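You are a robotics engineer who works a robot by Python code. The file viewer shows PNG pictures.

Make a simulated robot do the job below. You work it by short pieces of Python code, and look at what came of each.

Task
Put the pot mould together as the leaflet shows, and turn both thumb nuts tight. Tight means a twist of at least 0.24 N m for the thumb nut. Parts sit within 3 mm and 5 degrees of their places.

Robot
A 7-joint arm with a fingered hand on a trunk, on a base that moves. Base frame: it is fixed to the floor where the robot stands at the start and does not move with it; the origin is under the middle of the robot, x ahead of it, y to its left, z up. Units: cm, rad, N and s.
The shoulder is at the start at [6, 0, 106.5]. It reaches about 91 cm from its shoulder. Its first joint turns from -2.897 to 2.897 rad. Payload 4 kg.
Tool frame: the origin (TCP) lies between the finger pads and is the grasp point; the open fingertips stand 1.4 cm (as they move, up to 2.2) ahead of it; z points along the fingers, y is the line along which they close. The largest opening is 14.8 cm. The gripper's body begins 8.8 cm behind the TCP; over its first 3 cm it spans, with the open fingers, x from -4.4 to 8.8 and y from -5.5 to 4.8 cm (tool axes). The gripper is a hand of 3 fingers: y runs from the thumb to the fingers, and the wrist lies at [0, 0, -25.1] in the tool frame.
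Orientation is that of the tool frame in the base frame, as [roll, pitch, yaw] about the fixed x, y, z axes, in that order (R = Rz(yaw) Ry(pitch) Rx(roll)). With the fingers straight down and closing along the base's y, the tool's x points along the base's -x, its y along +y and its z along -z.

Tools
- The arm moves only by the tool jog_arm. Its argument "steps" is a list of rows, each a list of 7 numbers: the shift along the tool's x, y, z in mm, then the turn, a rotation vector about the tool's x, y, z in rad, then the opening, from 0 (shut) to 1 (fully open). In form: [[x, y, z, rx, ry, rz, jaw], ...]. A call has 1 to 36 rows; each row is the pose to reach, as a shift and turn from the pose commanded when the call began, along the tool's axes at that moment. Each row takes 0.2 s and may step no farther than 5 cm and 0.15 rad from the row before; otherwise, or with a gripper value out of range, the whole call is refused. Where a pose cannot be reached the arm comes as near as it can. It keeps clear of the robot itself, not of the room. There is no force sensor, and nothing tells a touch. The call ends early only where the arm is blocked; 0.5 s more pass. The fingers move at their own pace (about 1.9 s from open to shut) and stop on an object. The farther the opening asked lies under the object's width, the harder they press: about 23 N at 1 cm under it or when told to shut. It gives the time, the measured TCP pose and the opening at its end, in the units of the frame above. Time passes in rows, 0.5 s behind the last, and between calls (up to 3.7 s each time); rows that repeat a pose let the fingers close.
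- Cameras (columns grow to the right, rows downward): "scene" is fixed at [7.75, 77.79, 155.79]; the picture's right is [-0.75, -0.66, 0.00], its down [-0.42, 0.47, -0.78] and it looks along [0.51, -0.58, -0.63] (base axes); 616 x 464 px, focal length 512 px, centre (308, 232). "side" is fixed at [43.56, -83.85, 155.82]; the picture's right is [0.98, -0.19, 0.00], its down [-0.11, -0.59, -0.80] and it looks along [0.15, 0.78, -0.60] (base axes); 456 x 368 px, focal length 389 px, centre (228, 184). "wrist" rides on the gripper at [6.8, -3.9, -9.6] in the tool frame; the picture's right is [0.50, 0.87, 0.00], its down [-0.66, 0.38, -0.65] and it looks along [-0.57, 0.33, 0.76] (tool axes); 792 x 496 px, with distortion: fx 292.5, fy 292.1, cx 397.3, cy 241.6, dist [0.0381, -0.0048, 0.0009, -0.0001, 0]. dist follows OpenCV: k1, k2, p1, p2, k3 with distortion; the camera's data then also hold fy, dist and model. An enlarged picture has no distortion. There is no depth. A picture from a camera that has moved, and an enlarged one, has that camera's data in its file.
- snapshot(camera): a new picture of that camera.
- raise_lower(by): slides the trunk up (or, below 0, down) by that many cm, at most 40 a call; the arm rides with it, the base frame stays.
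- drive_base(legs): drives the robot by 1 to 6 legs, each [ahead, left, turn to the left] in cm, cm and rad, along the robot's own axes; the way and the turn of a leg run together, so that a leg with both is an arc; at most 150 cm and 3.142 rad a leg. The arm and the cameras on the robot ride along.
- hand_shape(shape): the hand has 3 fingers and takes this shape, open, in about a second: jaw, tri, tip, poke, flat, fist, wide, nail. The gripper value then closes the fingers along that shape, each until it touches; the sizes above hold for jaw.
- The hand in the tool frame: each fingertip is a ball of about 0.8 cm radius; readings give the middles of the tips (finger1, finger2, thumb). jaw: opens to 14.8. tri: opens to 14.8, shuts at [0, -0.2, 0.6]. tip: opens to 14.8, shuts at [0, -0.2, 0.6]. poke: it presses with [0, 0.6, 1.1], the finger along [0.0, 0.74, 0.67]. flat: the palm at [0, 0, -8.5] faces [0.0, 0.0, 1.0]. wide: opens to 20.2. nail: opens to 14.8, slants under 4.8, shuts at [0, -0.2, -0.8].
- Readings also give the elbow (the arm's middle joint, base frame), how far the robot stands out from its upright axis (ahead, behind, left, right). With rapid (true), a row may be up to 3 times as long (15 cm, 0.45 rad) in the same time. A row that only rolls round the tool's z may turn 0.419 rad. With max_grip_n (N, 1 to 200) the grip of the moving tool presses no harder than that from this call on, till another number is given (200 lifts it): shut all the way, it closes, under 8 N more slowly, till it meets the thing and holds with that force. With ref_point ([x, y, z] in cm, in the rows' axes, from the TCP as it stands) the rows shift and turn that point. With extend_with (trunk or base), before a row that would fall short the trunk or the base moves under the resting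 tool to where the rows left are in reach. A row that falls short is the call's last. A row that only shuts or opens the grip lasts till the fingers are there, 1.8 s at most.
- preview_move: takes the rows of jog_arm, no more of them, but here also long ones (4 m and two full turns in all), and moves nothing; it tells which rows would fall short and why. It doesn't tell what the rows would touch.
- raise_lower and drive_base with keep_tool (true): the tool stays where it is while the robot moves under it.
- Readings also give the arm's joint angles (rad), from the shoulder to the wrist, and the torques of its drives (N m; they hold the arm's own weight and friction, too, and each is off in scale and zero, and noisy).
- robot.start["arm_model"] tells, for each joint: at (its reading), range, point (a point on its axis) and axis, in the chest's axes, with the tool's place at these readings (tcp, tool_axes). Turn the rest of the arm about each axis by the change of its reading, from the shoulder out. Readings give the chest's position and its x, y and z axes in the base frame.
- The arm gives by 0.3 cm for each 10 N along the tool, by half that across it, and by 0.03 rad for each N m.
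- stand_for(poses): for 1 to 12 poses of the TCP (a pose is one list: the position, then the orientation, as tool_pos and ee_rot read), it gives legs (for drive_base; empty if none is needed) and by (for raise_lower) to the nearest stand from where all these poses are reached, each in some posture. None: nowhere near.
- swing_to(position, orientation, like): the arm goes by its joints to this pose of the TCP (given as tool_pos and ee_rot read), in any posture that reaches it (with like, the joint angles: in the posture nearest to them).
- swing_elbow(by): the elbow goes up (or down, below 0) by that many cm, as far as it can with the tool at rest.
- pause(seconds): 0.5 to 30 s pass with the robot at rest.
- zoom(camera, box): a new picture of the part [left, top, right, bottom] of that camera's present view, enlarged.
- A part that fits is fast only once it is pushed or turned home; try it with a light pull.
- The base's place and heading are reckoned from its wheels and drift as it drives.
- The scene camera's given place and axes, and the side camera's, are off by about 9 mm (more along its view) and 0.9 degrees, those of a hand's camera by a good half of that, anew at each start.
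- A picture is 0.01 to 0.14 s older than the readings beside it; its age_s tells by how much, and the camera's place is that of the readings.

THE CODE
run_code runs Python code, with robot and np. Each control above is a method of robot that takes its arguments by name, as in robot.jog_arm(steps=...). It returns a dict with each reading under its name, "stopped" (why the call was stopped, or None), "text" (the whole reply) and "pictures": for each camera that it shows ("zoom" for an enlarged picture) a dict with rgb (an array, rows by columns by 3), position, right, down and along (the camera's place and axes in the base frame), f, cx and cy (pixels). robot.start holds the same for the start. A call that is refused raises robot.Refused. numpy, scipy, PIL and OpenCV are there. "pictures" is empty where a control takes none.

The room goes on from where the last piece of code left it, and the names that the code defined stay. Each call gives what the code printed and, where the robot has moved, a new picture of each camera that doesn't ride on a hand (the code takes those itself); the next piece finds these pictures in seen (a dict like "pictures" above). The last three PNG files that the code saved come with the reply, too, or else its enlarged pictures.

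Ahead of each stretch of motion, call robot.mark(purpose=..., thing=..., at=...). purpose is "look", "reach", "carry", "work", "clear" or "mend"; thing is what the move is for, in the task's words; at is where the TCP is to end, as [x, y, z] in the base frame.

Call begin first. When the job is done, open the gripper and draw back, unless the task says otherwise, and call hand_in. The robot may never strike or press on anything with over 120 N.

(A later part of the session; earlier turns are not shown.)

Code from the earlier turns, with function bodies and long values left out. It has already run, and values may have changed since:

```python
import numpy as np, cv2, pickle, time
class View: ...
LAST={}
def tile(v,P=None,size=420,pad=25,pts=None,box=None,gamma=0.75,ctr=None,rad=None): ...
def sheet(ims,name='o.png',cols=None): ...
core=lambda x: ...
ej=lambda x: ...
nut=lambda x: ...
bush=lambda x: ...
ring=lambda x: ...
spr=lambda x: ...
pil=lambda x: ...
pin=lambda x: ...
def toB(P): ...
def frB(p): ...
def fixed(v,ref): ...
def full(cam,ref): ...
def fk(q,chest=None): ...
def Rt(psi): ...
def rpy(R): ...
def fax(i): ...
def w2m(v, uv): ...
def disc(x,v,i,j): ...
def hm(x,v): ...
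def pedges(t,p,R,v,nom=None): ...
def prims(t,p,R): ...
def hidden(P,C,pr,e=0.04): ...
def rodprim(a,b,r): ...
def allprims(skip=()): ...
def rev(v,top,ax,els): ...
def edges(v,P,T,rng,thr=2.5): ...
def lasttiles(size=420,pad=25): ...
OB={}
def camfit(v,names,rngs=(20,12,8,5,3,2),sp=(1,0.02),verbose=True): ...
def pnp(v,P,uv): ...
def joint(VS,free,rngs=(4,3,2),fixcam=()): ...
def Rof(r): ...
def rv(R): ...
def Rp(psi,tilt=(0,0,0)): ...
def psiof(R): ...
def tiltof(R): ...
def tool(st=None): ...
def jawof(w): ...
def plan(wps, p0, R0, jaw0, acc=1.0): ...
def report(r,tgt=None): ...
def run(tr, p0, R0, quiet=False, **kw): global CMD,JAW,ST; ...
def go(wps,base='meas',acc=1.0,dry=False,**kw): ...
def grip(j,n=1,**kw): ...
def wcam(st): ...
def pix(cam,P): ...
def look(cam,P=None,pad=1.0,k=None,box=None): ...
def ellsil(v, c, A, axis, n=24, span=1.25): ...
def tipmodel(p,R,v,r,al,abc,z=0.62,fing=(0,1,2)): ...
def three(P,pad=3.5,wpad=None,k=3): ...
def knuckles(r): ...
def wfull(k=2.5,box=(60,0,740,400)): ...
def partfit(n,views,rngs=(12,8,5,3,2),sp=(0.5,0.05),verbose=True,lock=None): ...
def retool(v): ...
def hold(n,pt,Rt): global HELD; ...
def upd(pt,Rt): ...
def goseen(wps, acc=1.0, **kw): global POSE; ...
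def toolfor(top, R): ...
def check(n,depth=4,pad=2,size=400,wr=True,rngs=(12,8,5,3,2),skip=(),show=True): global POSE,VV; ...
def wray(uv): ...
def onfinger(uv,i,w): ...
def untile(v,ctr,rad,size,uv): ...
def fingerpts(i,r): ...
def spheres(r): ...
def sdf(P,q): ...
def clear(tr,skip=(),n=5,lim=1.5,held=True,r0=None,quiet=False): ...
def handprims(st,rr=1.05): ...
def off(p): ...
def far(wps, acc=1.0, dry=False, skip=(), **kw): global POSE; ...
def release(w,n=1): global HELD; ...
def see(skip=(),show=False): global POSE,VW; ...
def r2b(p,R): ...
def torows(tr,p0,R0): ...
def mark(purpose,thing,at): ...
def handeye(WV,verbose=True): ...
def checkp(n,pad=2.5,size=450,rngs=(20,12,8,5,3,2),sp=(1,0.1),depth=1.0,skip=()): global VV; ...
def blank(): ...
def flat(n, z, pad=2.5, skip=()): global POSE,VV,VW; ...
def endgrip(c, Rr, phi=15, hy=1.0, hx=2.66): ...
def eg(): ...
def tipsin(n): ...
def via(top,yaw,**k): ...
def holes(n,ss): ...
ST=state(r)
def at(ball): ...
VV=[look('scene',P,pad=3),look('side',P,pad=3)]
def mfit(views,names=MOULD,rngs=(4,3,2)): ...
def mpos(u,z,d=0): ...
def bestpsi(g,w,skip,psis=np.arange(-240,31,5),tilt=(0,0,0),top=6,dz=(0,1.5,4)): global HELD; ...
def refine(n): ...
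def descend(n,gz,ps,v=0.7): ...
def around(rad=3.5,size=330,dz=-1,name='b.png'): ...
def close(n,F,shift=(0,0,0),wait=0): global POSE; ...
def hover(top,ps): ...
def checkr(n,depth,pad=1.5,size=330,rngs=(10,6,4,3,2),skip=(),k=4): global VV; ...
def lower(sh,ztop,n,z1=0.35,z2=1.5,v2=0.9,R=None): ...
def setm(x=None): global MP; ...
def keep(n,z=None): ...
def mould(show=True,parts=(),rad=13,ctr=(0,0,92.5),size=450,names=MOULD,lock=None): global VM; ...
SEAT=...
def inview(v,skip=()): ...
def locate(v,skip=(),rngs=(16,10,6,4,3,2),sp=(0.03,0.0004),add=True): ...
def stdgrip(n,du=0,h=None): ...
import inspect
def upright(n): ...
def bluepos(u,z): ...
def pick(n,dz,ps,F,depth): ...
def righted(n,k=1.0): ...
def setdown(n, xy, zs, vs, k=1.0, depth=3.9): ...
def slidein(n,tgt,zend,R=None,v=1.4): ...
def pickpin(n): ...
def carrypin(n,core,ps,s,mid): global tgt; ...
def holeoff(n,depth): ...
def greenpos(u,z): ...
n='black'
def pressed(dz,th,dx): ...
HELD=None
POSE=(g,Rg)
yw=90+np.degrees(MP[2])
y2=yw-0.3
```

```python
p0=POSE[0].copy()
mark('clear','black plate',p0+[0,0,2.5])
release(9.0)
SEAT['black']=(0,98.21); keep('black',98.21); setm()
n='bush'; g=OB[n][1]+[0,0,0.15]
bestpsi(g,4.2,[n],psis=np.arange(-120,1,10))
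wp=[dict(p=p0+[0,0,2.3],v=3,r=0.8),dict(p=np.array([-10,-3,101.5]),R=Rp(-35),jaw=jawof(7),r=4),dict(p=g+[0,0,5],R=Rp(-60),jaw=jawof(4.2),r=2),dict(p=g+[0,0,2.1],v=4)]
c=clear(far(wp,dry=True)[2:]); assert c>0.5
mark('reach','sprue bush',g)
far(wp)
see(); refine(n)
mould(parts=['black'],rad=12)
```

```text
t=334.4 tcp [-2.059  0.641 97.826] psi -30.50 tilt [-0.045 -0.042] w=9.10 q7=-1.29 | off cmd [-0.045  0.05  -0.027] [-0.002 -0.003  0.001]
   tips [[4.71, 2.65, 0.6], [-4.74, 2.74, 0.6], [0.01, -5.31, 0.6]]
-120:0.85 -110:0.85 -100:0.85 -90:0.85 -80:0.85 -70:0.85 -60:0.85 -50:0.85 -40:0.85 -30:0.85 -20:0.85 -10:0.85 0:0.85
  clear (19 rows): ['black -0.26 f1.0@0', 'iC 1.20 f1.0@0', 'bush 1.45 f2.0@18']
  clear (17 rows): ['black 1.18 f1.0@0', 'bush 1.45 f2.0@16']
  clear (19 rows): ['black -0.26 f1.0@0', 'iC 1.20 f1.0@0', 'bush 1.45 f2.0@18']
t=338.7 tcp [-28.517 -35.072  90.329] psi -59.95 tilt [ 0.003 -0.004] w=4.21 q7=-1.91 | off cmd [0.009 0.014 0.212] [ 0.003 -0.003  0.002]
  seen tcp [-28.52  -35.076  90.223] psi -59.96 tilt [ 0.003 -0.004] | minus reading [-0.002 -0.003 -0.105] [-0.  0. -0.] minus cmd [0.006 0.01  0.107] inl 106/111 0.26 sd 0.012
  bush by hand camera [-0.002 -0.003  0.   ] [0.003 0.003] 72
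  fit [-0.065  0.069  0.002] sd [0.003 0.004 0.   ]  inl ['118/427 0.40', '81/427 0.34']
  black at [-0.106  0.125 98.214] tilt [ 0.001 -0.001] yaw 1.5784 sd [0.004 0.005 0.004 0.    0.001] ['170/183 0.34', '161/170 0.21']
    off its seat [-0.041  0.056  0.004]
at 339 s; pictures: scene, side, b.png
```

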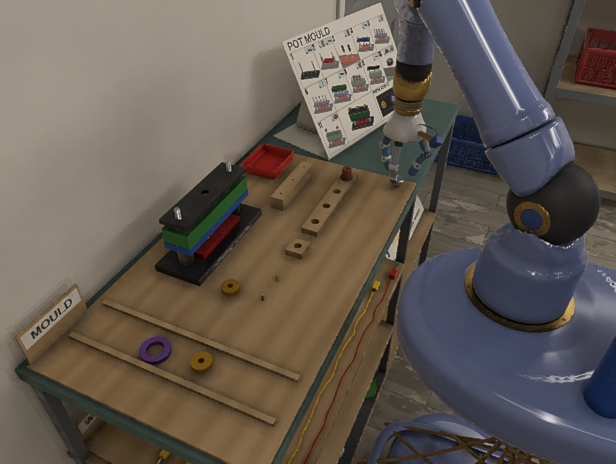

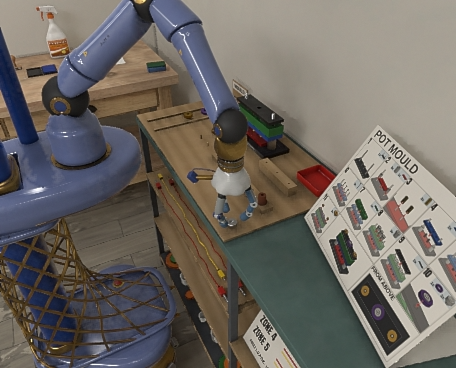

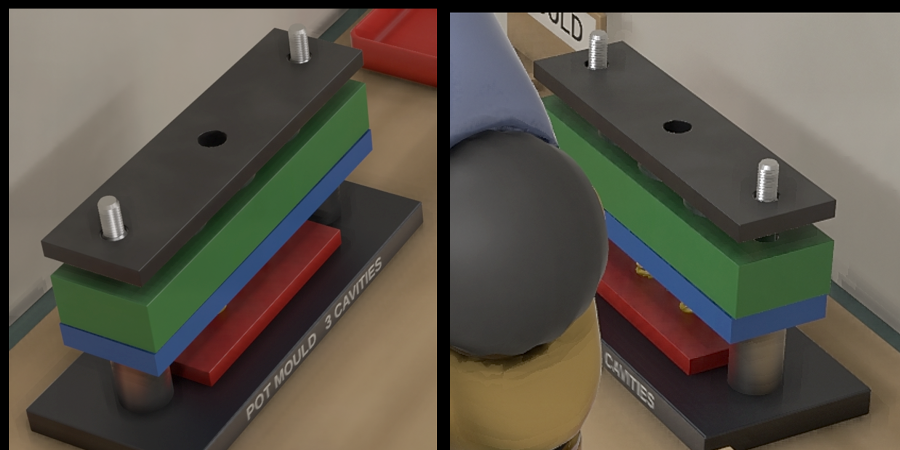

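```python
from PIL import Image
a=robot.zoom(camera='side',box=[300,120,456,246])['pictures']['zoom']['rgb']
b=robot.zoom(camera='side',box=[320,200,456,310])['pictures']['zoom']['rgb']
c_=robot.zoom(camera='side',box=[335,255,456,353])['pictures']['zoom']['rgb']
for k,im in zip('abc',(a,b,c_)): Image.fromarray(im).resize((im.shape[1]*2,im.shape[0]*2),Image.LANCZOS).save('l%s.png'%k)
```

```text
at 339 s; pictures: la.png, lb.png, lc.png
```

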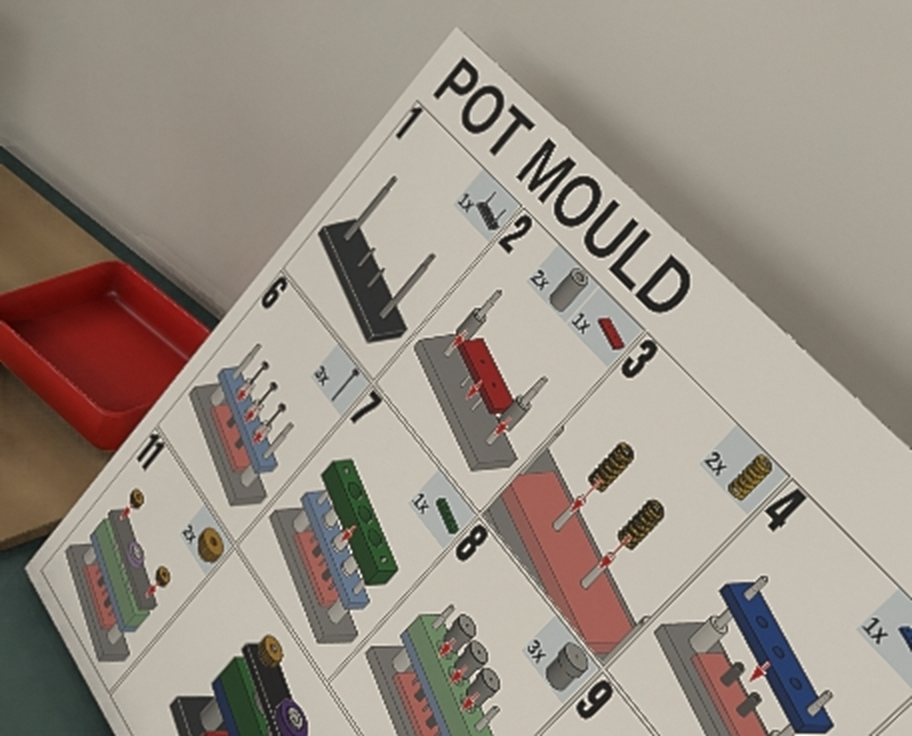

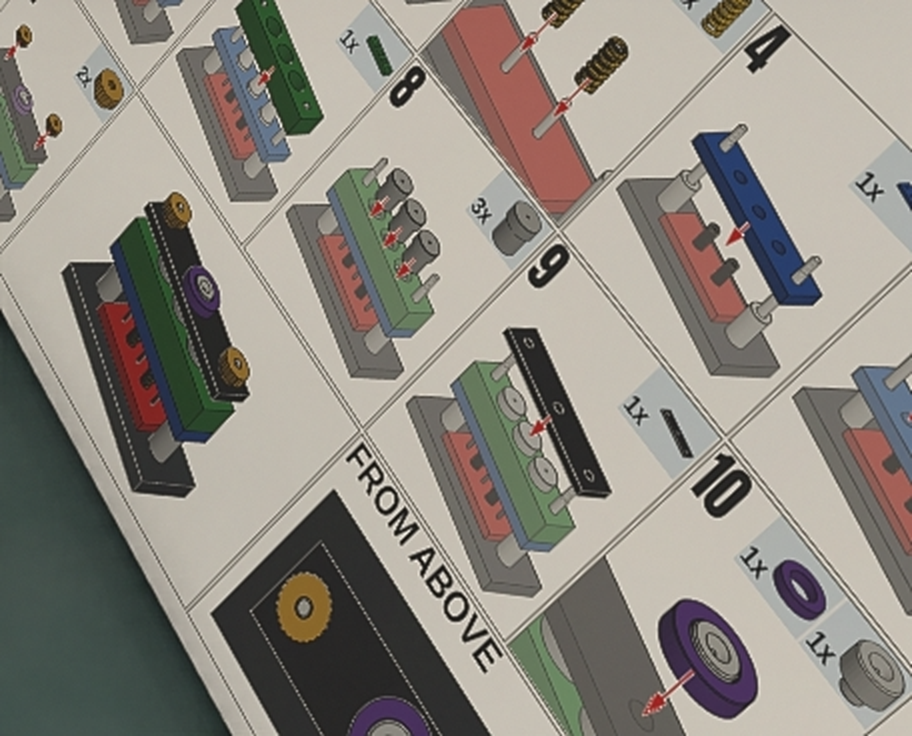

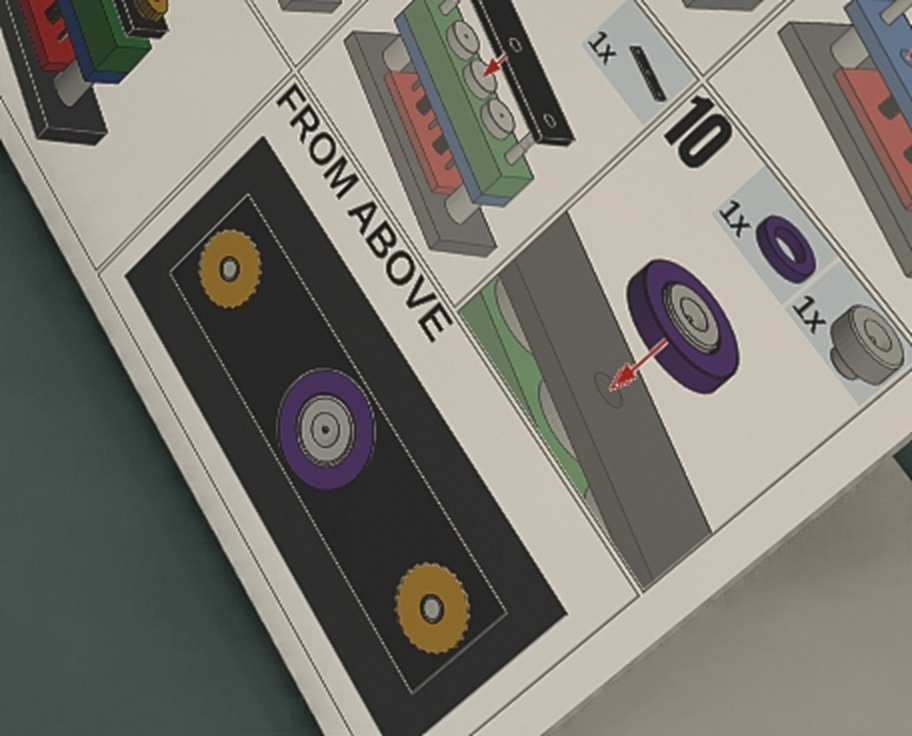

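```python
def blackpos(u,z):
    c,R=OB['black'][1:]; a=np.arctan2(R[1,0],R[0,0]); return np.r_[c[0]+u*np.cos(a),c[1]+u*np.sin(a),z]
pick(n,0.15,-60,6,2.1)
p0=POSE[0].copy()
ph,Rh=hover(blackpos(0,98.21+2.1+0.5),-90)
wp=[dict(p=p0+[0,0,2],v=2.0,r=0.5),dict(p=p0+[1.5,2,8],r=3),dict(p=ph+[-7,-3,3.0],R=Rh,r=4),dict(p=ph+[0,0,1.4],r=0.9),dict(p=ph,v=1.8)]
c=clear(far(wp,dry=True)[2:]); assert c>0.4 and np.abs(HELD[1][:2]).max()<0.25 and abs(HELD[1][2]-0.15)<0.2
mark('carry','sprue bush',hover(blackpos(0,99.51),-90)[0])
far(wp)
print(ST['fingertips'])
b=checkr(n,2.1)
print(blackpos(0,0)-b, blackpos(0,0)-OB[n][1])
```

```text
t=339.8 tcp [-28.385 -35.236  88.209] psi -60.01 tilt [-0.004  0.006] w=4.21 q7=-1.92 | off cmd [ 0.086 -0.044  0.115] [-0.001  0.003  0.002]
  seen tcp [-28.474 -35.188  88.222] psi -60.03 tilt [-0.003  0.006] | minus reading [-0.089  0.048  0.014] [ 0. -0. -0.] minus cmd [-0.003  0.004  0.129] inl 93/99 0.31 sd 0.011
  miss [-0.016 -0.012  0.023]
t=341.1 tcp [-28.382 -35.226  88.219] psi -59.84 tilt [-0.002  0.006] w=2.31 q7=-1.92 | off cmd [ 0.089 -0.034  0.126] [0.    0.003 0.005]
   tips [[1.7, 1.08, 0.64], [-1.75, 0.97, 0.61], [0.0, -1.93, 0.54]]
  seen tcp [-28.421 -35.216  88.235] psi -59.84 tilt [-0.002  0.005] | minus reading [-0.038  0.01   0.016] [ 0. -0. -0.] minus cmd [ 0.05  -0.024  0.142] inl 34/38 0.22 sd 0.021
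  bush at [-28.43  -35.227  88.092] tilt [ 0.005 -0.026]  sd [0.005 0.003 0.007 0.008 0.007] ['5/28 1.19', '40/47 0.42', '51/52 0.31']
  in hand [-0.004 -0.013  0.143] tilt [ 0.01  -0.031]
  bottom [-28.374 -35.216  85.993]
  in hand [-0.004 -0.013  0.143] tilt [ 0.001 -0.006]
  clear (19 rows): ['black 0.50 held@18', 'board 0.87 held@0']
  clear (17 rows): ['black 0.50 held@16']
  clear (19 rows): ['black 0.50 held@18', 'board 0.87 held@0']
t=345.4 tcp [  0.001   0.019 101.036] psi -90.03 tilt [ 0.002 -0.   ] w=2.40 q7=-0.35 | off cmd [ 0.021 -0.002  0.089] [0.001 0.    0.001]
[[1.7, 1.08, 0.64], [-1.74, 1.02, 0.49], [0.0, -1.93, 0.54]]
  seen tcp [  0.027  -0.065 100.948] psi -89.99 tilt [ 0.001 -0.   ] | minus reading [ 0.026 -0.084 -0.088] [-0.001 -0.     0.001] minus cmd [ 0.047 -0.086  0.001] inl 337/390 0.42 sd 0.009
  bush at [  0.024  -0.038 100.869] tilt [-0.031 -0.015]  sd [0.007 0.007 0.007 0.008 0.01 ] ['35/51 0.62', '29/35 0.36', '30/40 0.22']
  in hand [ 0.027 -0.004  0.079] tilt [ 0.032 -0.014]
  bottom [ 0.054 -0.104 98.77 ]
[ -0.161   0.228 -98.77 ] [  -0.13     0.163 -100.869]
at 345 s; pictures: scene, side, b.png
```

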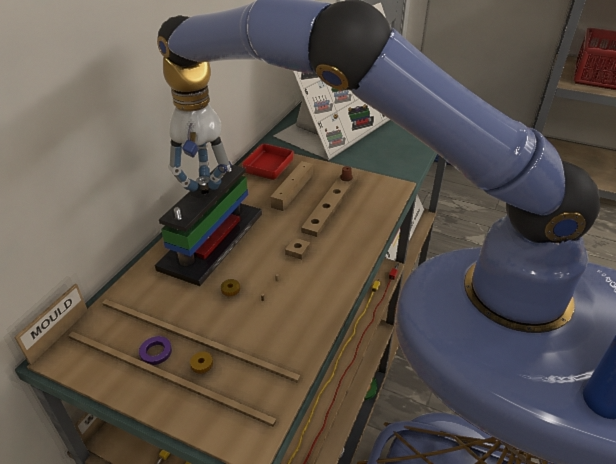

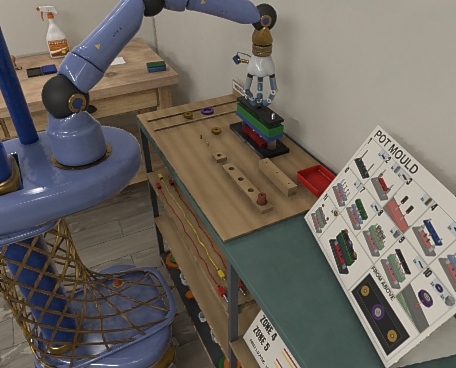

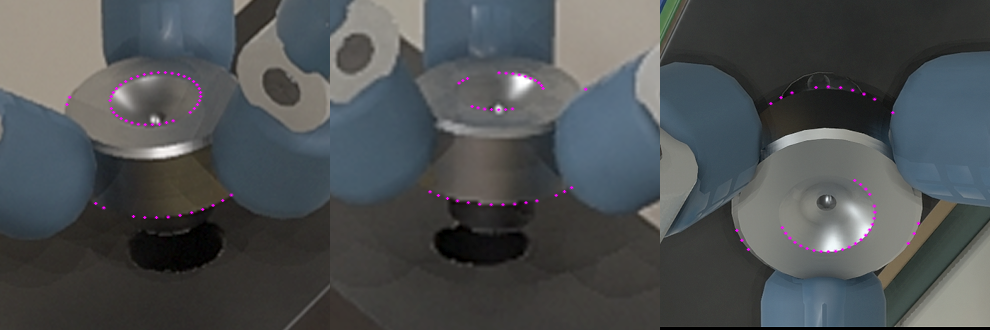

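```python
upright(n)
lower([-0.14,0.185],99.52,n,z1=0.3,z2=0.9,v2=0.5)
b=checkr(n,1.3)
```

```text
in hand [ 0.027 -0.004  0.079] tilt [0.001 0.   ]
t=346.7 tcp [-0.178  0.204 99.733] psi -90.26 tilt [ 0.001 -0.001] w=2.42 q7=-0.35 | off cmd [-0.019 -0.001  0.136] [ 0.    -0.001 -0.003]
   [[1.7, 1.08, 0.64], [-1.74, 1.02, 0.49], [0.0, -1.93, 0.54]] [-0.13, -13.37, -5.99, -5.06, 0.15, -0.1, -0.05]
  seen tcp [-0.08   0.111 99.714] psi -90.20 tilt [-0.001 -0.002] | minus reading [ 0.099 -0.093 -0.02 ] [-0.001 -0.     0.001] minus cmd [ 0.08  -0.094  0.116] inl 354/433 0.45 sd 0.008
  bush at [-0.064  0.083 99.584] tilt [-0.012  0.004]  sd [0.005 0.006 0.007 0.007 0.009] ['40/44 0.55', '31/37 0.24', '35/40 0.23']
  in hand [-0.028  0.015  0.13 ] tilt [0.011 0.006]
  bottom [-0.07   0.068 98.284]
at 347 s; pictures: scene, side, b.png
```

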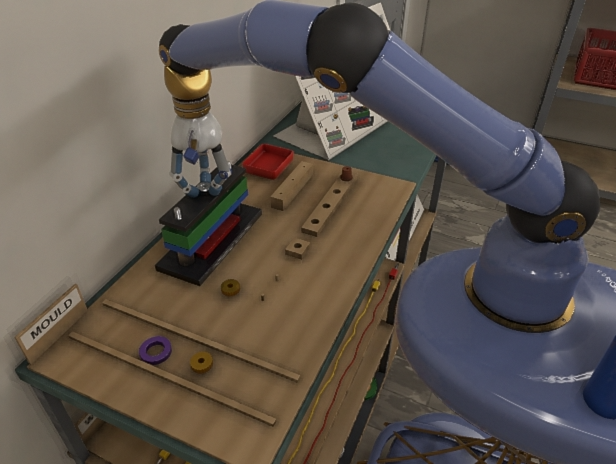

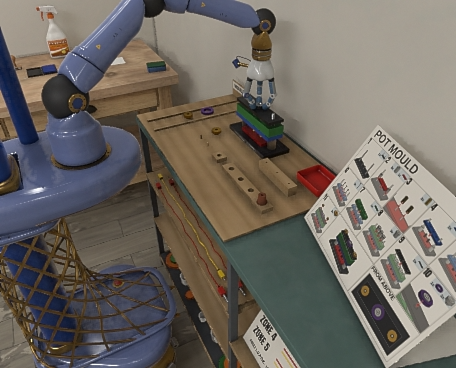

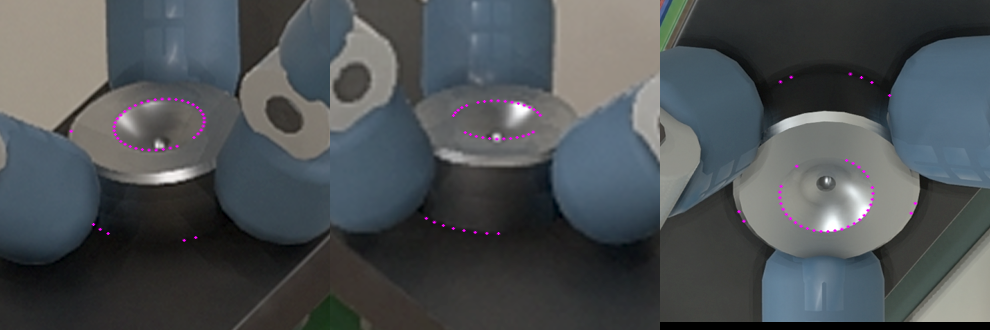

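```python
p0=POSE[0].copy()
mark('clear','sprue bush',p0+[0,0,2])
release(4.0)
SEAT['bush']=(0,99.52); keep('bush',99.53); setm()
n='ring'; c=OB[n][1]; P=[c+[a,b,z] for a in(-5,5) for b in (-6,5) for z in (0.5,-1)]
vs=[look('scene',P,pad=1),look('side',P,pad=1)]
partfit(n,vs,rngs=(5,3,2),lock=[3,4])
sheet([tile(v,LAST['model'](LAST['x'],v)[0][m[2]],500,ctr=c,rad=7) for v,m in zip(vs,LAST['M'])],'b.png')
g=np.r_[OB[n][1][:2],87.33]
for w in (5.4,5.7):
    bestpsi(g,w,[n,'board'],psis=np.arange(-180,1,5))
print(OB['rail1'],OB['rail2'])
```

```text
t=348.2 tcp [-0.191  0.197 99.754] psi -90.26 tilt [-0.    -0.001] w=3.87 q7=-0.35 | off cmd [-0.031 -0.008  0.156] [-0.001 -0.001 -0.003]
   tips [[2.4, 1.42, 0.63], [-2.36, 1.38, 0.6], [-0.06, -2.81, 0.66]]
  ring at [-7.006 27.636 86.909] tilt [ 0. -0.]  sd [0.004 0.003 0.005 0.    0.   ] ['117/124 0.19', '127/130 0.17']
-130:-0.46 -125:-0.28 -120:-0.29 -115:-0.28 -5:-0.28 0:-0.18
-130:-0.55 -125:-0.37 -120:-0.39 -115:-0.37 -110:-0.60 -10:-0.60 -5:-0.36 0:-0.31
['rail', array([-11.2 ,  22.8 ,  86.71]), array([[1., 0., 0.],
       [0., 1., 0.],
       [0., 0., 1.]])] ['rail', array([-11.2 ,  30.88,  86.71]), array([[1., 0., 0.],
       [0., 1., 0.],
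       [0., 0., 1.]])]
at 348 s; pictures: scene, side, b.png
```

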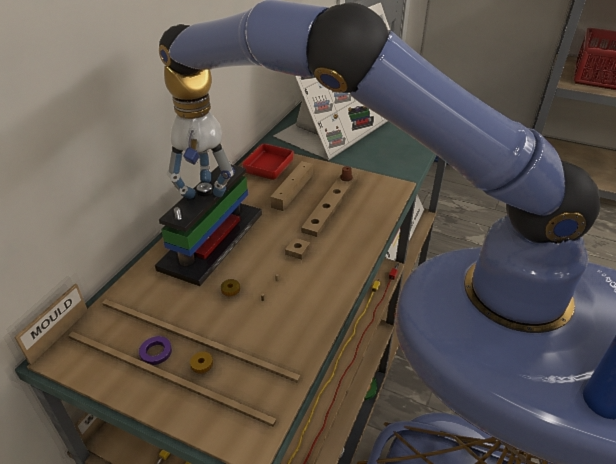

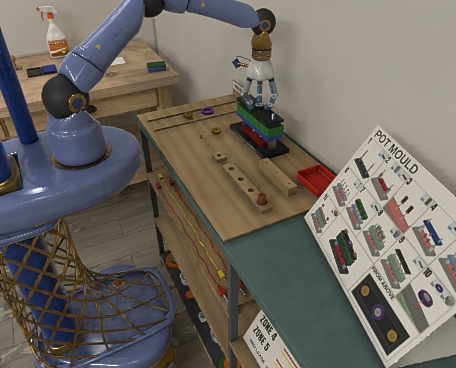

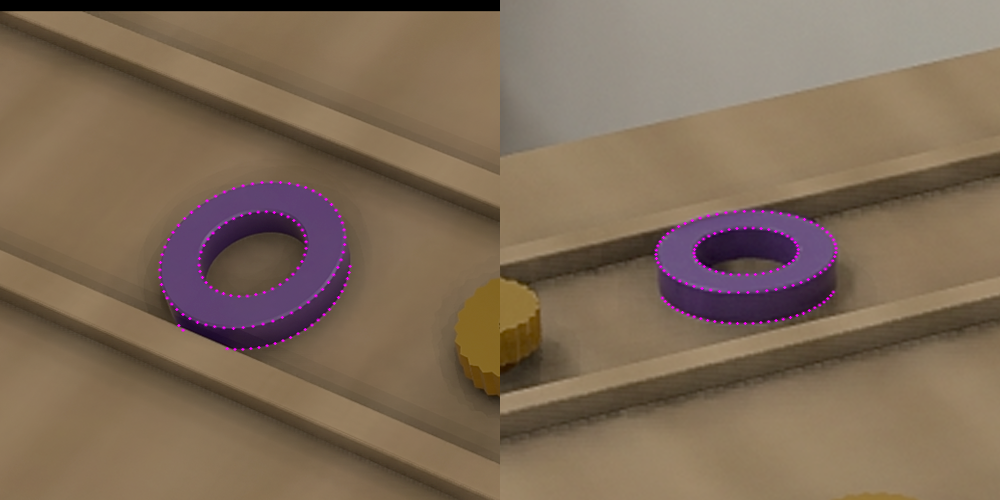

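```python
g=np.r_[OB[n][1][:2]+[0,0.04],87.33]
wp=[dict(p=p0+[0,0,1.7],v=3,r=0.7),dict(p=p0+[-0.5,0.5,4.3],jaw=jawof(4.4),r=1.5),dict(p=np.array([-4.5,17,103]),R=Rp(-110),r=4),dict(p=g+[0,0,5.5],R=Rp(-120),jaw=jawof(5.2),r=2),dict(p=g+[0,0,1.6],v=3)]
c=clear(far(wp,dry=True)[2:]); assert c>0.4
mark('reach','purple ring',g)
far(wp)
see(); refine(n); print(POSE[0]-g,ST['fingertips'])
vs=around(rad=6,size=420,dz=-1.5)
```

```text
clear (16 rows): ['bush 0.61 f2.0@0', 'black 0.80 f0.0@0', 'ring 0.88 f1.0@15', 'rail1 0.99 f1.0@15', 'rail2 1.04 f0.0@15']
  clear (14 rows): ['ring 0.88 f1.0@13', 'rail1 0.99 f1.0@13', 'rail2 1.04 f0.0@13']
  clear (16 rows): ['bush 0.61 f2.0@0', 'black 0.80 f0.0@0', 'ring 0.88 f1.0@15', 'rail1 0.99 f1.0@15', 'rail2 1.04 f0.0@15']
t=351.7 tcp [-7.223 27.531 88.81 ] psi -120.05 tilt [-0.003  0.002] w=5.07 q7=0.56 | off cmd [-0.032 -0.018 -0.061] [-0.003  0.003  0.   ]
  seen tcp [-7.158 27.529 88.936] psi -119.94 tilt [-0.004  0.002] | minus reading [ 0.065 -0.002  0.126] [-0.001 -0.     0.002] minus cmd [ 0.033 -0.02   0.066] inl 222/307 0.43 sd 0.009
  ring by hand camera [ 0.006 -0.001 -0.   ] [0.002 0.002] 124
[-0.153 -0.147  1.606] [[2.94, 1.73, 0.65], [-2.83, 1.78, 0.52], [0.09, -3.37, 0.63]]
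at 352 s; pictures: scene, side, b.png
```

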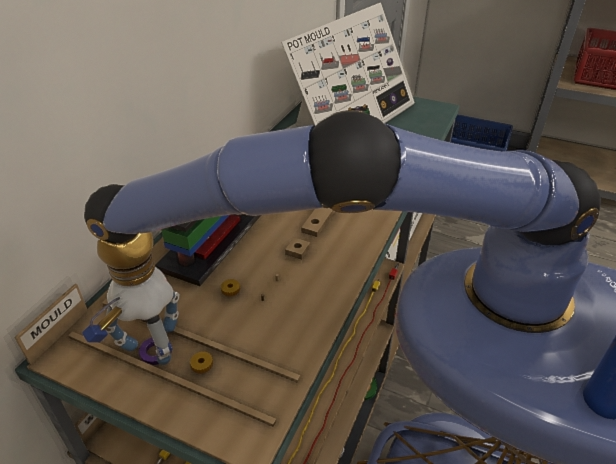

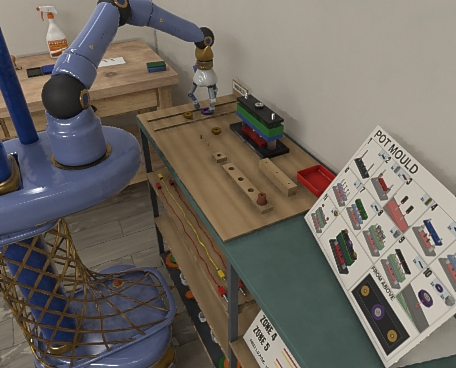

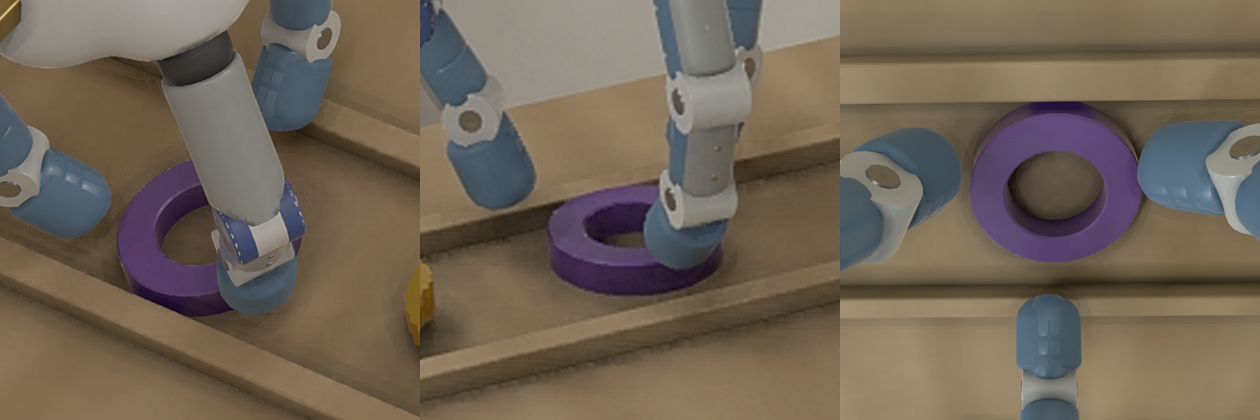

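```python
g=np.r_[OB[n][1][:2]+[0,0.04],87.25]
goseen([dict(p=g+[0,0,1.25],R=Rp(-120),v=0.35,r=0.1),dict(p=g,v=0.45)])
see(skip=[n]); print(POSE[0]-g,ST['fingertips'],ST['joint torques'])
vs=around(rad=5,size=420,dz=-0.7)
```

```text
t=353.4 tcp [-7.043 27.805 87.235] psi -120.00 tilt [ 0.007 -0.006] w=5.11 q7=0.55 | off cmd [-0.015  0.104  0.049] [ 0.004 -0.003  0.002]
  seen tcp [-6.841 27.734 87.297] psi -119.93 tilt [ 0.007 -0.006] | minus reading [ 0.202 -0.07   0.062] [-0.     0.     0.001] minus cmd [0.187 0.034 0.112] inl 81/85 0.40 sd 0.016
[0.159 0.06  0.047] [[3.06, 1.58, 0.59], [-2.83, 1.78, 0.52], [0.09, -3.37, 0.63]] [-0.91, -12.4, -5.83, -3.43, 0.16, 0.0, 0.0]
at 353 s; pictures: scene, side, b.png
```

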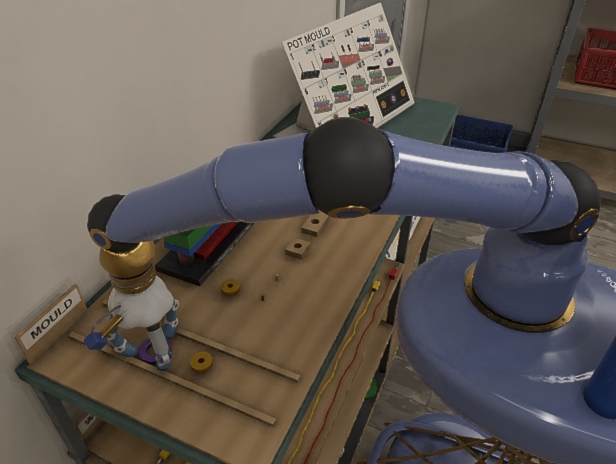

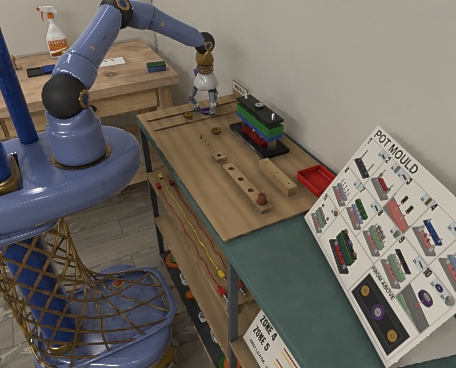

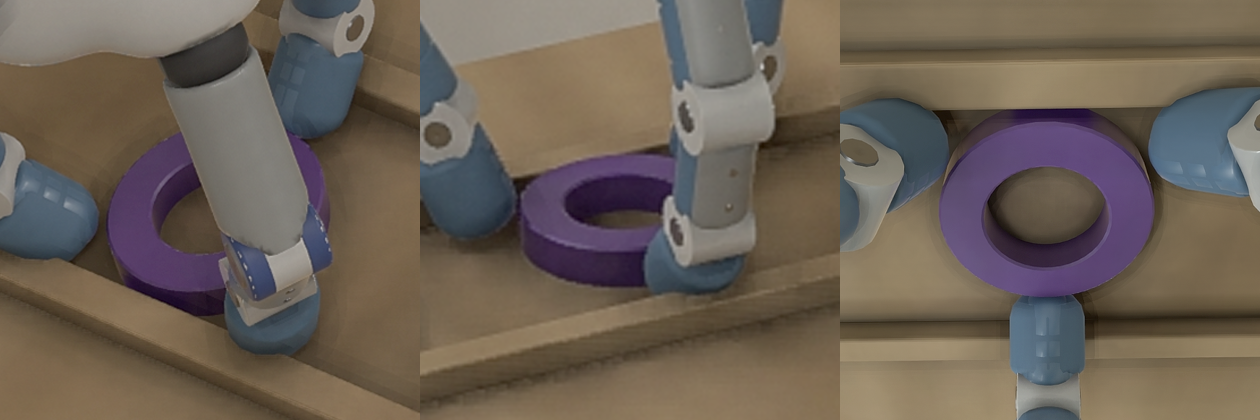

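```python
close(n,5,shift=(-0.05,-0.07,-0.03),wait=1)
see(skip=[n]); checkr(n,1.0,pad=3); upright(n)
mark('carry','purple ring',hover(blackpos(0,99.21),-90)[0])
goseen([dict(p=POSE[0]+[0,-0.15,1.4],v=0.7)])
print(ST['fingertips'])
checkr(n,1.0,pad=3); tipsin(n)
```

```text
t=354.5 tcp [-7.102 27.591 87.285] psi -119.94 tilt [ 0.005 -0.004] w=4.55 q7=0.55 | off cmd [-0.024 -0.04   0.129] [ 0.001 -0.001  0.003]
   tips [[2.62, 1.47, 0.65], [-2.65, 1.58, 0.6], [0.01, -3.03, 0.66]]
  seen tcp [-6.98  27.567 87.267] psi -119.91 tilt [ 0.005 -0.004] | minus reading [ 0.122 -0.024 -0.018] [ 0.    -0.     0.001] minus cmd [ 0.098 -0.063  0.111] inl 78/81 0.26 sd 0.026
  seen tcp [-6.976 27.587 87.275] psi -119.91 tilt [ 0.005 -0.004] | minus reading [ 0.126 -0.003 -0.01 ] [ 0.    -0.     0.001] minus cmd [ 0.101 -0.043  0.119] inl 77/81 0.27 sd 0.016
  ring at [-6.975 27.589 86.894] tilt [-0.002  0.   ]  sd [0.003 0.004 0.005 0.002 0.003] ['20/64 1.43', '71/76 0.34', '101/106 0.27']
  in hand [-0.    -0.     0.381] tilt [ 0.008 -0.   ]
  bottom [-6.975 27.587 85.894]
  in hand [-0.    -0.     0.381] tilt [0.006 0.001]
t=355.6 tcp [-7.167 27.505 88.547] psi -119.94 tilt [ 0.008 -0.004] w=4.51 q7=0.55 | off cmd [-0.091  0.022 -0.009] [ 0.004 -0.001  0.003]
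[[2.62, 1.47, 0.65], [-2.65, 1.58, 0.6], [0.01, -3.03, 0.66]]
  seen tcp [-7.044 27.547 88.554] psi -119.91 tilt [ 0.007 -0.003] | minus reading [0.124 0.042 0.007] [-0.     0.     0.001] minus cmd [ 0.033  0.065 -0.002] inl 172/188 0.27 sd 0.011
  ring at [-7.047 27.538 88.143] tilt [-0.007 -0.005]  sd [0.003 0.003 0.006 0.002 0.003] ['31/67 1.07', '69/75 0.47', '108/110 0.23']
  in hand [-0.013  0.002  0.411] tilt [ 0.011 -0.009]
  bottom [-7.042 27.531 87.143]
  tips in part [[2.58, 1.55, -0.22], [0.05, -3.07, -0.23], [-2.62, 1.53, -0.22]]
at 356 s; pictures: scene, side, b.png
```

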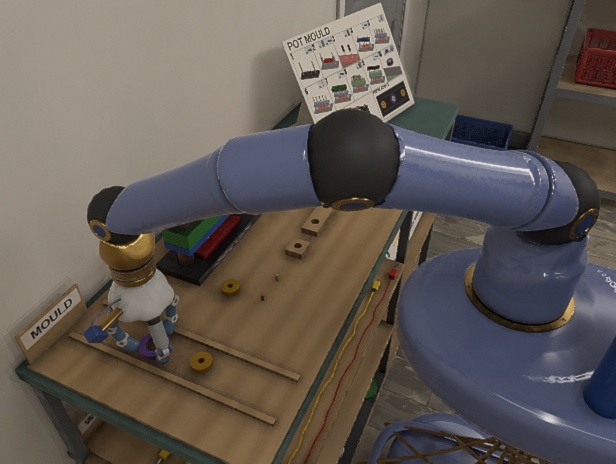

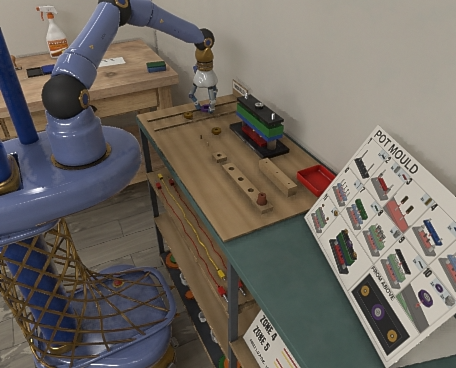

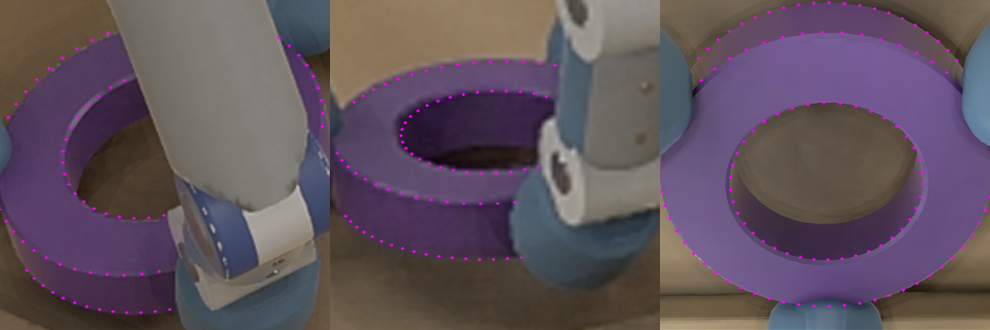

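```python
upright(n)
p0=POSE[0].copy(); tgt=OB['bush'][1].copy()
ph,Rh=hover(np.r_[tgt[:2],101.0],-90)
wp=[dict(p=p0+[0.3,-1.5,9],r=4),dict(p=ph+[-2.0,14,2.8],R=Rp(-100),r=4),dict(p=ph+[0,0,1.7],R=Rh,r=1.2),dict(p=ph,v=1.8)]
c=clear(far(wp,dry=True)[2:]); assert c>0.3
far(wp)
print(ST['fingertips'])
b=checkr(n,1.0,pad=3); tipsin(n)
o=OB['bush'][1].copy(); partfit('bush',VV,rngs=(4,3,2),lock=[2,3,4]); print(OB['bush'][1]-o, OB['bush'][1]-b)
```

```text
in hand [-0.013  0.002  0.411] tilt [ 0.008 -0.001]
  clear (16 rows): ['bush 1.20 held@15', 'rail2 1.25 held@0', 'rail1 1.29 f1.0@0']
  clear (14 rows): ['bush 1.20 held@13']
  clear (16 rows): ['bush 1.20 held@15', 'rail2 1.25 held@0', 'rail1 1.29 f1.0@0']
t=359.2 tcp [ -0.306  -0.032 101.329] psi -90.15 tilt [-0.004 -0.   ] w=4.51 q7=-0.34 | off cmd [-0.082 -0.17  -0.124] [-0.005  0.    -0.001]
[[2.62, 1.47, 0.65], [-2.65, 1.58, 0.6], [0.01, -3.03, 0.66]]
  seen tcp [ -0.171   0.088 101.449] psi -90.18 tilt [-0.004 -0.001] | minus reading [0.135 0.12  0.12 ] [ 0.    -0.001 -0.001] minus cmd [ 0.053 -0.049 -0.004] inl 330/392 0.51 sd 0.008
  ring at [ -0.173   0.117 101.088] tilt [-0.014 -0.001]  sd [0.003 0.003 0.004 0.002 0.002] ['94/102 0.41', '71/99 0.66', '104/107 0.44']
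  in hand [ 0.03  -0.002  0.36 ] tilt [ 0.01 -0.  ]
  bottom [ -0.172   0.102 100.088]
  tips in part [[2.57, 1.51, -0.26], [0.04, -3.11, -0.27], [-2.63, 1.49, -0.3]]
  bush at [-0.109  0.151 99.53 ] tilt [-0. -0.]  sd [0.014 0.011 0.    0.    0.   ] ['11/13 0.33', '15/22 0.51', '0/0 -1.00']
[-0.044  0.068 -0.   ] [ 0.063  0.048 -0.558]
at 359 s; pictures: scene, side, b.png
```

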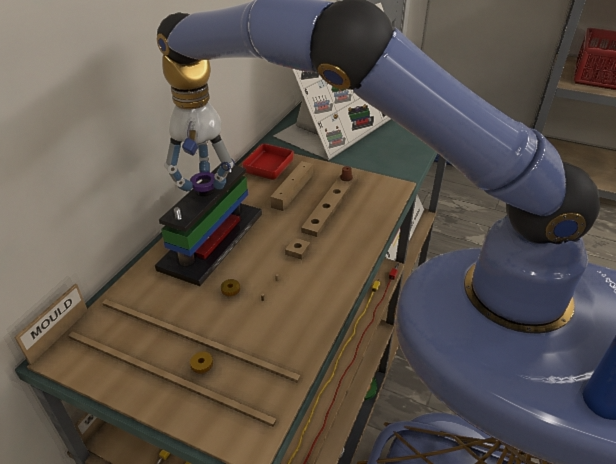

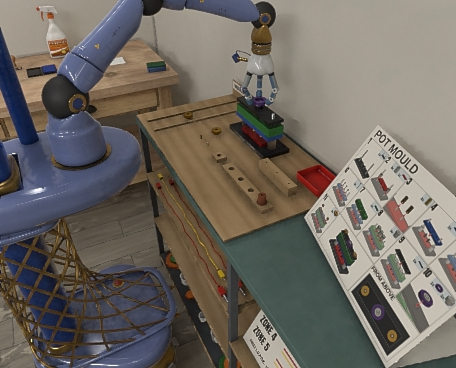

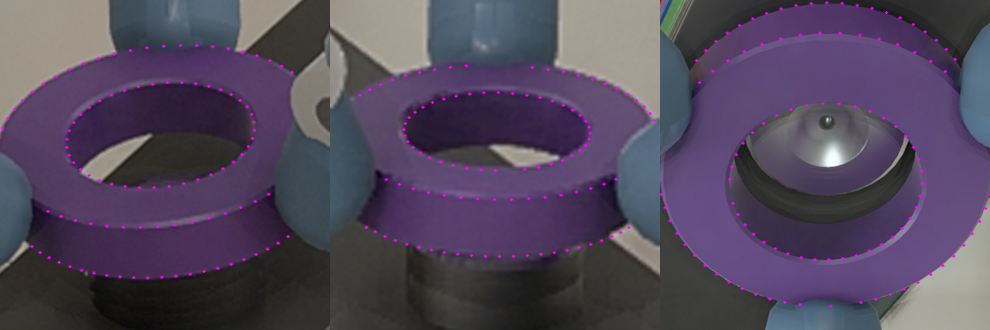

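```python
upright(n)
lower([0.075,0.01],99.22,n,z1=0.35,z2=1.0,v2=0.5)
b=checkr(n,1.0,pad=3)
```

```text
in hand [ 0.03  -0.002  0.36 ] tilt [-0.004  0.001]
t=360.8 tcp [-0.302  0.249 99.814] psi -90.15 tilt [-0.004 -0.   ] w=4.51 q7=-0.35 | off cmd [-0.151  0.092  0.229] [-0.005  0.    -0.001]
   [[2.62, 1.47, 0.65], [-2.65, 1.58, 0.6], [0.01, -3.03, 0.66]] [-0.82, -13.3, -5.72, -4.64, 0.12, -0.04, -0.06]
  seen tcp [-0.192  0.153 99.762] psi -90.11 tilt [-0.006 -0.003] | minus reading [ 0.11  -0.096 -0.052] [-0.001 -0.003  0.001] minus cmd [-0.041 -0.004  0.177] inl 334/454 0.66 sd 0.005
  ring at [-0.181  0.145 99.346] tilt [-0.016 -0.006]  sd [0.003 0.003 0.004 0.002 0.002] ['71/90 0.23', '72/86 0.30', '92/96 0.27']
  in hand [-0.006  0.01   0.416] tilt [ 0.01  -0.004]
  bottom [-0.175  0.129 98.346]
at 361 s; pictures: scene, side, b.png
```

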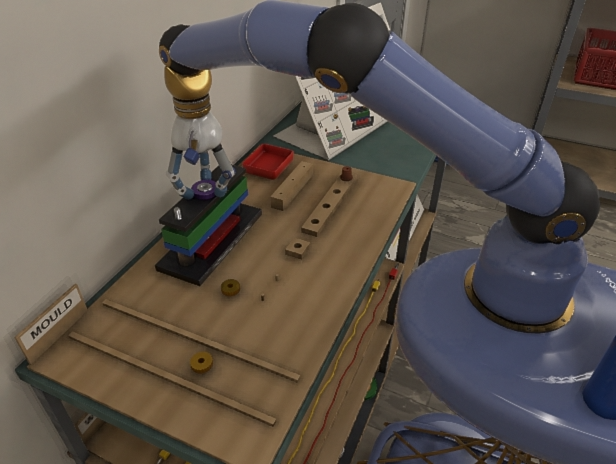

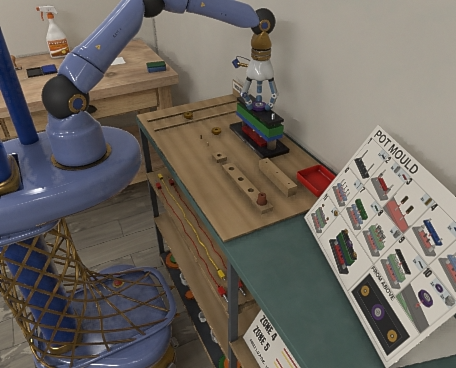

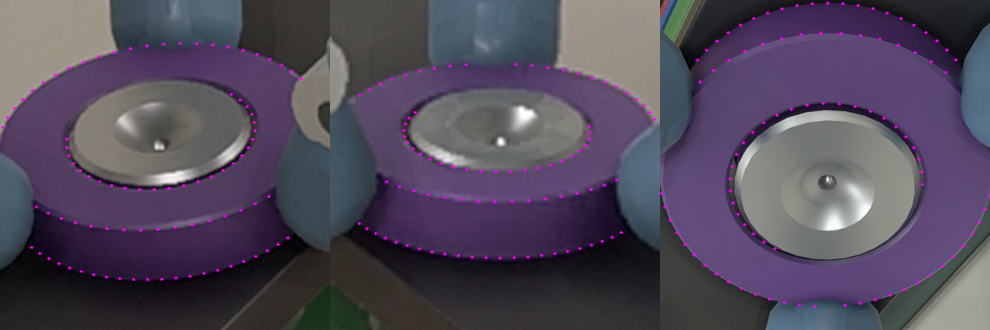

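```python
p0=POSE[0].copy()
mark('clear','purple ring',p0+[0,0,2])
release(6.0)
SEAT['ring']=(0,99.21); keep('ring',99.21); keep('bush',99.53); setm()
am=robot.start['arm_model']; print(type(am), am.keys() if isinstance(am,dict) else len(am))
print(str(am)[:1500])
print({k:ST[k] for k in ST if 'allow' in k or 'joint' in k or 'elbow' in k})
n='nA'; bestpsi(OB[n][1]+[0,0,0.12],4.8,[n,'board'],psis=np.arange(-90,41,10))
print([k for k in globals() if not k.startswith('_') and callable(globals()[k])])
```

```text
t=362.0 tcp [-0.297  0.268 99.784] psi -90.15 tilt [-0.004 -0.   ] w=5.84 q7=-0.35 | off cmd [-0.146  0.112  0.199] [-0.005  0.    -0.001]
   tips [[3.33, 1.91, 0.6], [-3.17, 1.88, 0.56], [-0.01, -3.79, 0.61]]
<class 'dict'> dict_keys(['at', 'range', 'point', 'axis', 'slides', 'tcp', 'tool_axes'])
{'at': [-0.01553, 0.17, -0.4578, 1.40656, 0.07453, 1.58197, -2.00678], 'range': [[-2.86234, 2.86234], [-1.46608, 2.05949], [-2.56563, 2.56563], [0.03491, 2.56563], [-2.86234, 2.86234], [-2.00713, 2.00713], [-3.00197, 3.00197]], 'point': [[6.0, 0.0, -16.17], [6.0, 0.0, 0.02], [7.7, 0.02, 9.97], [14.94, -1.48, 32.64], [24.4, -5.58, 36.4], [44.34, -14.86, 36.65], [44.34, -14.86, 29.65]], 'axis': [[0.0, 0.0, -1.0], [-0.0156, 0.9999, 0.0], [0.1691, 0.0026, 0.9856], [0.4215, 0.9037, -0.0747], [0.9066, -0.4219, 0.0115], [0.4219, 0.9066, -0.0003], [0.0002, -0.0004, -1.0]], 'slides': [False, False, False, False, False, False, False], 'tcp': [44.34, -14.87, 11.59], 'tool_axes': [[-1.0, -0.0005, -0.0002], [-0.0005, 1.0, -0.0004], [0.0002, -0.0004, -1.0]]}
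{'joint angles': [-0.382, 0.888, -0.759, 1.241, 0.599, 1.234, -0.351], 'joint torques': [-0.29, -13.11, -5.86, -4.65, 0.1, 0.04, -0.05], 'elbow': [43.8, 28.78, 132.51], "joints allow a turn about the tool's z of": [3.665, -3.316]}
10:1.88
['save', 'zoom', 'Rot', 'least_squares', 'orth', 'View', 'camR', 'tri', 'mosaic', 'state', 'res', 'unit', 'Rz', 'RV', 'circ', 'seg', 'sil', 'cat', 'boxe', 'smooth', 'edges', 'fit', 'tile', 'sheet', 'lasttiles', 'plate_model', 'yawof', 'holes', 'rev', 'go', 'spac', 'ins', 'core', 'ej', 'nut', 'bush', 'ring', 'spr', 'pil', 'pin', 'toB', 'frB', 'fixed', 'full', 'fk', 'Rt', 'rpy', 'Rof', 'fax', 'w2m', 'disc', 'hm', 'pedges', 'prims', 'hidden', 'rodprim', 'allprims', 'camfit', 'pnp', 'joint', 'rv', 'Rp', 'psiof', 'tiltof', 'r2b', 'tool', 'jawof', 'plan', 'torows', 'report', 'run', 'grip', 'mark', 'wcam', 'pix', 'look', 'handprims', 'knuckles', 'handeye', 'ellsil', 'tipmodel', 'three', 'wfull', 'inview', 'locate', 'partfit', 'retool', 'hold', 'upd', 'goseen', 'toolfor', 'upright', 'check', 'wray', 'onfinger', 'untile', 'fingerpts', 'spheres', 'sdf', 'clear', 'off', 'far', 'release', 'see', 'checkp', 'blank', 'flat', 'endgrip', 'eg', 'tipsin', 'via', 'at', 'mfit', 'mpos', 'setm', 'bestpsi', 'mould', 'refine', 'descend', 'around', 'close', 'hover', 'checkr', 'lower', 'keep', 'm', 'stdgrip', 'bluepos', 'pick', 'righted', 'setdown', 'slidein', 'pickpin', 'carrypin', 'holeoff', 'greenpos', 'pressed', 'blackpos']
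at 362 s; pictures: scene, side
```

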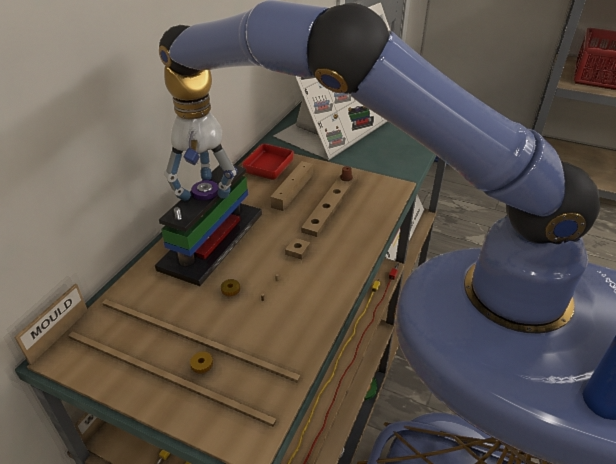

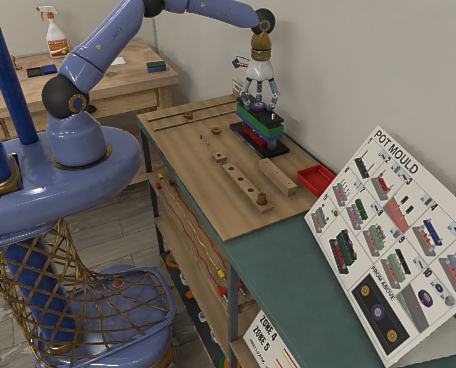

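```python
P=[np.array([d,u,85.0]) for d in (7,15) for u in (12,45)]
v1=look('scene',P,pad=1); P2=[np.array([d,u,85.0]) for d in (7,15) for u in (-30,-8)]; v2=look('side',P2,pad=1)
L=np.array([[10,u,85.91] for u in np.arange(-38,39,1.0)])
L2=np.array([[11.7,u,84.4] for u in np.arange(-40,46,2.0)])
sheet([tile(v1,np.vstack([L,L2]),700,ctr=np.array([10,30,85.0]),rad=14,gamma=0.6),tile(v2,np.vstack([L,L2]),700,ctr=np.array([10,-18,85.0]),rad=11,gamma=0.6)],'b.png')
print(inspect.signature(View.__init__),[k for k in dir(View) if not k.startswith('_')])
```

```text
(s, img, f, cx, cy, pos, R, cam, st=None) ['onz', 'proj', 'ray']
at 362 s; pictures: b.png
```

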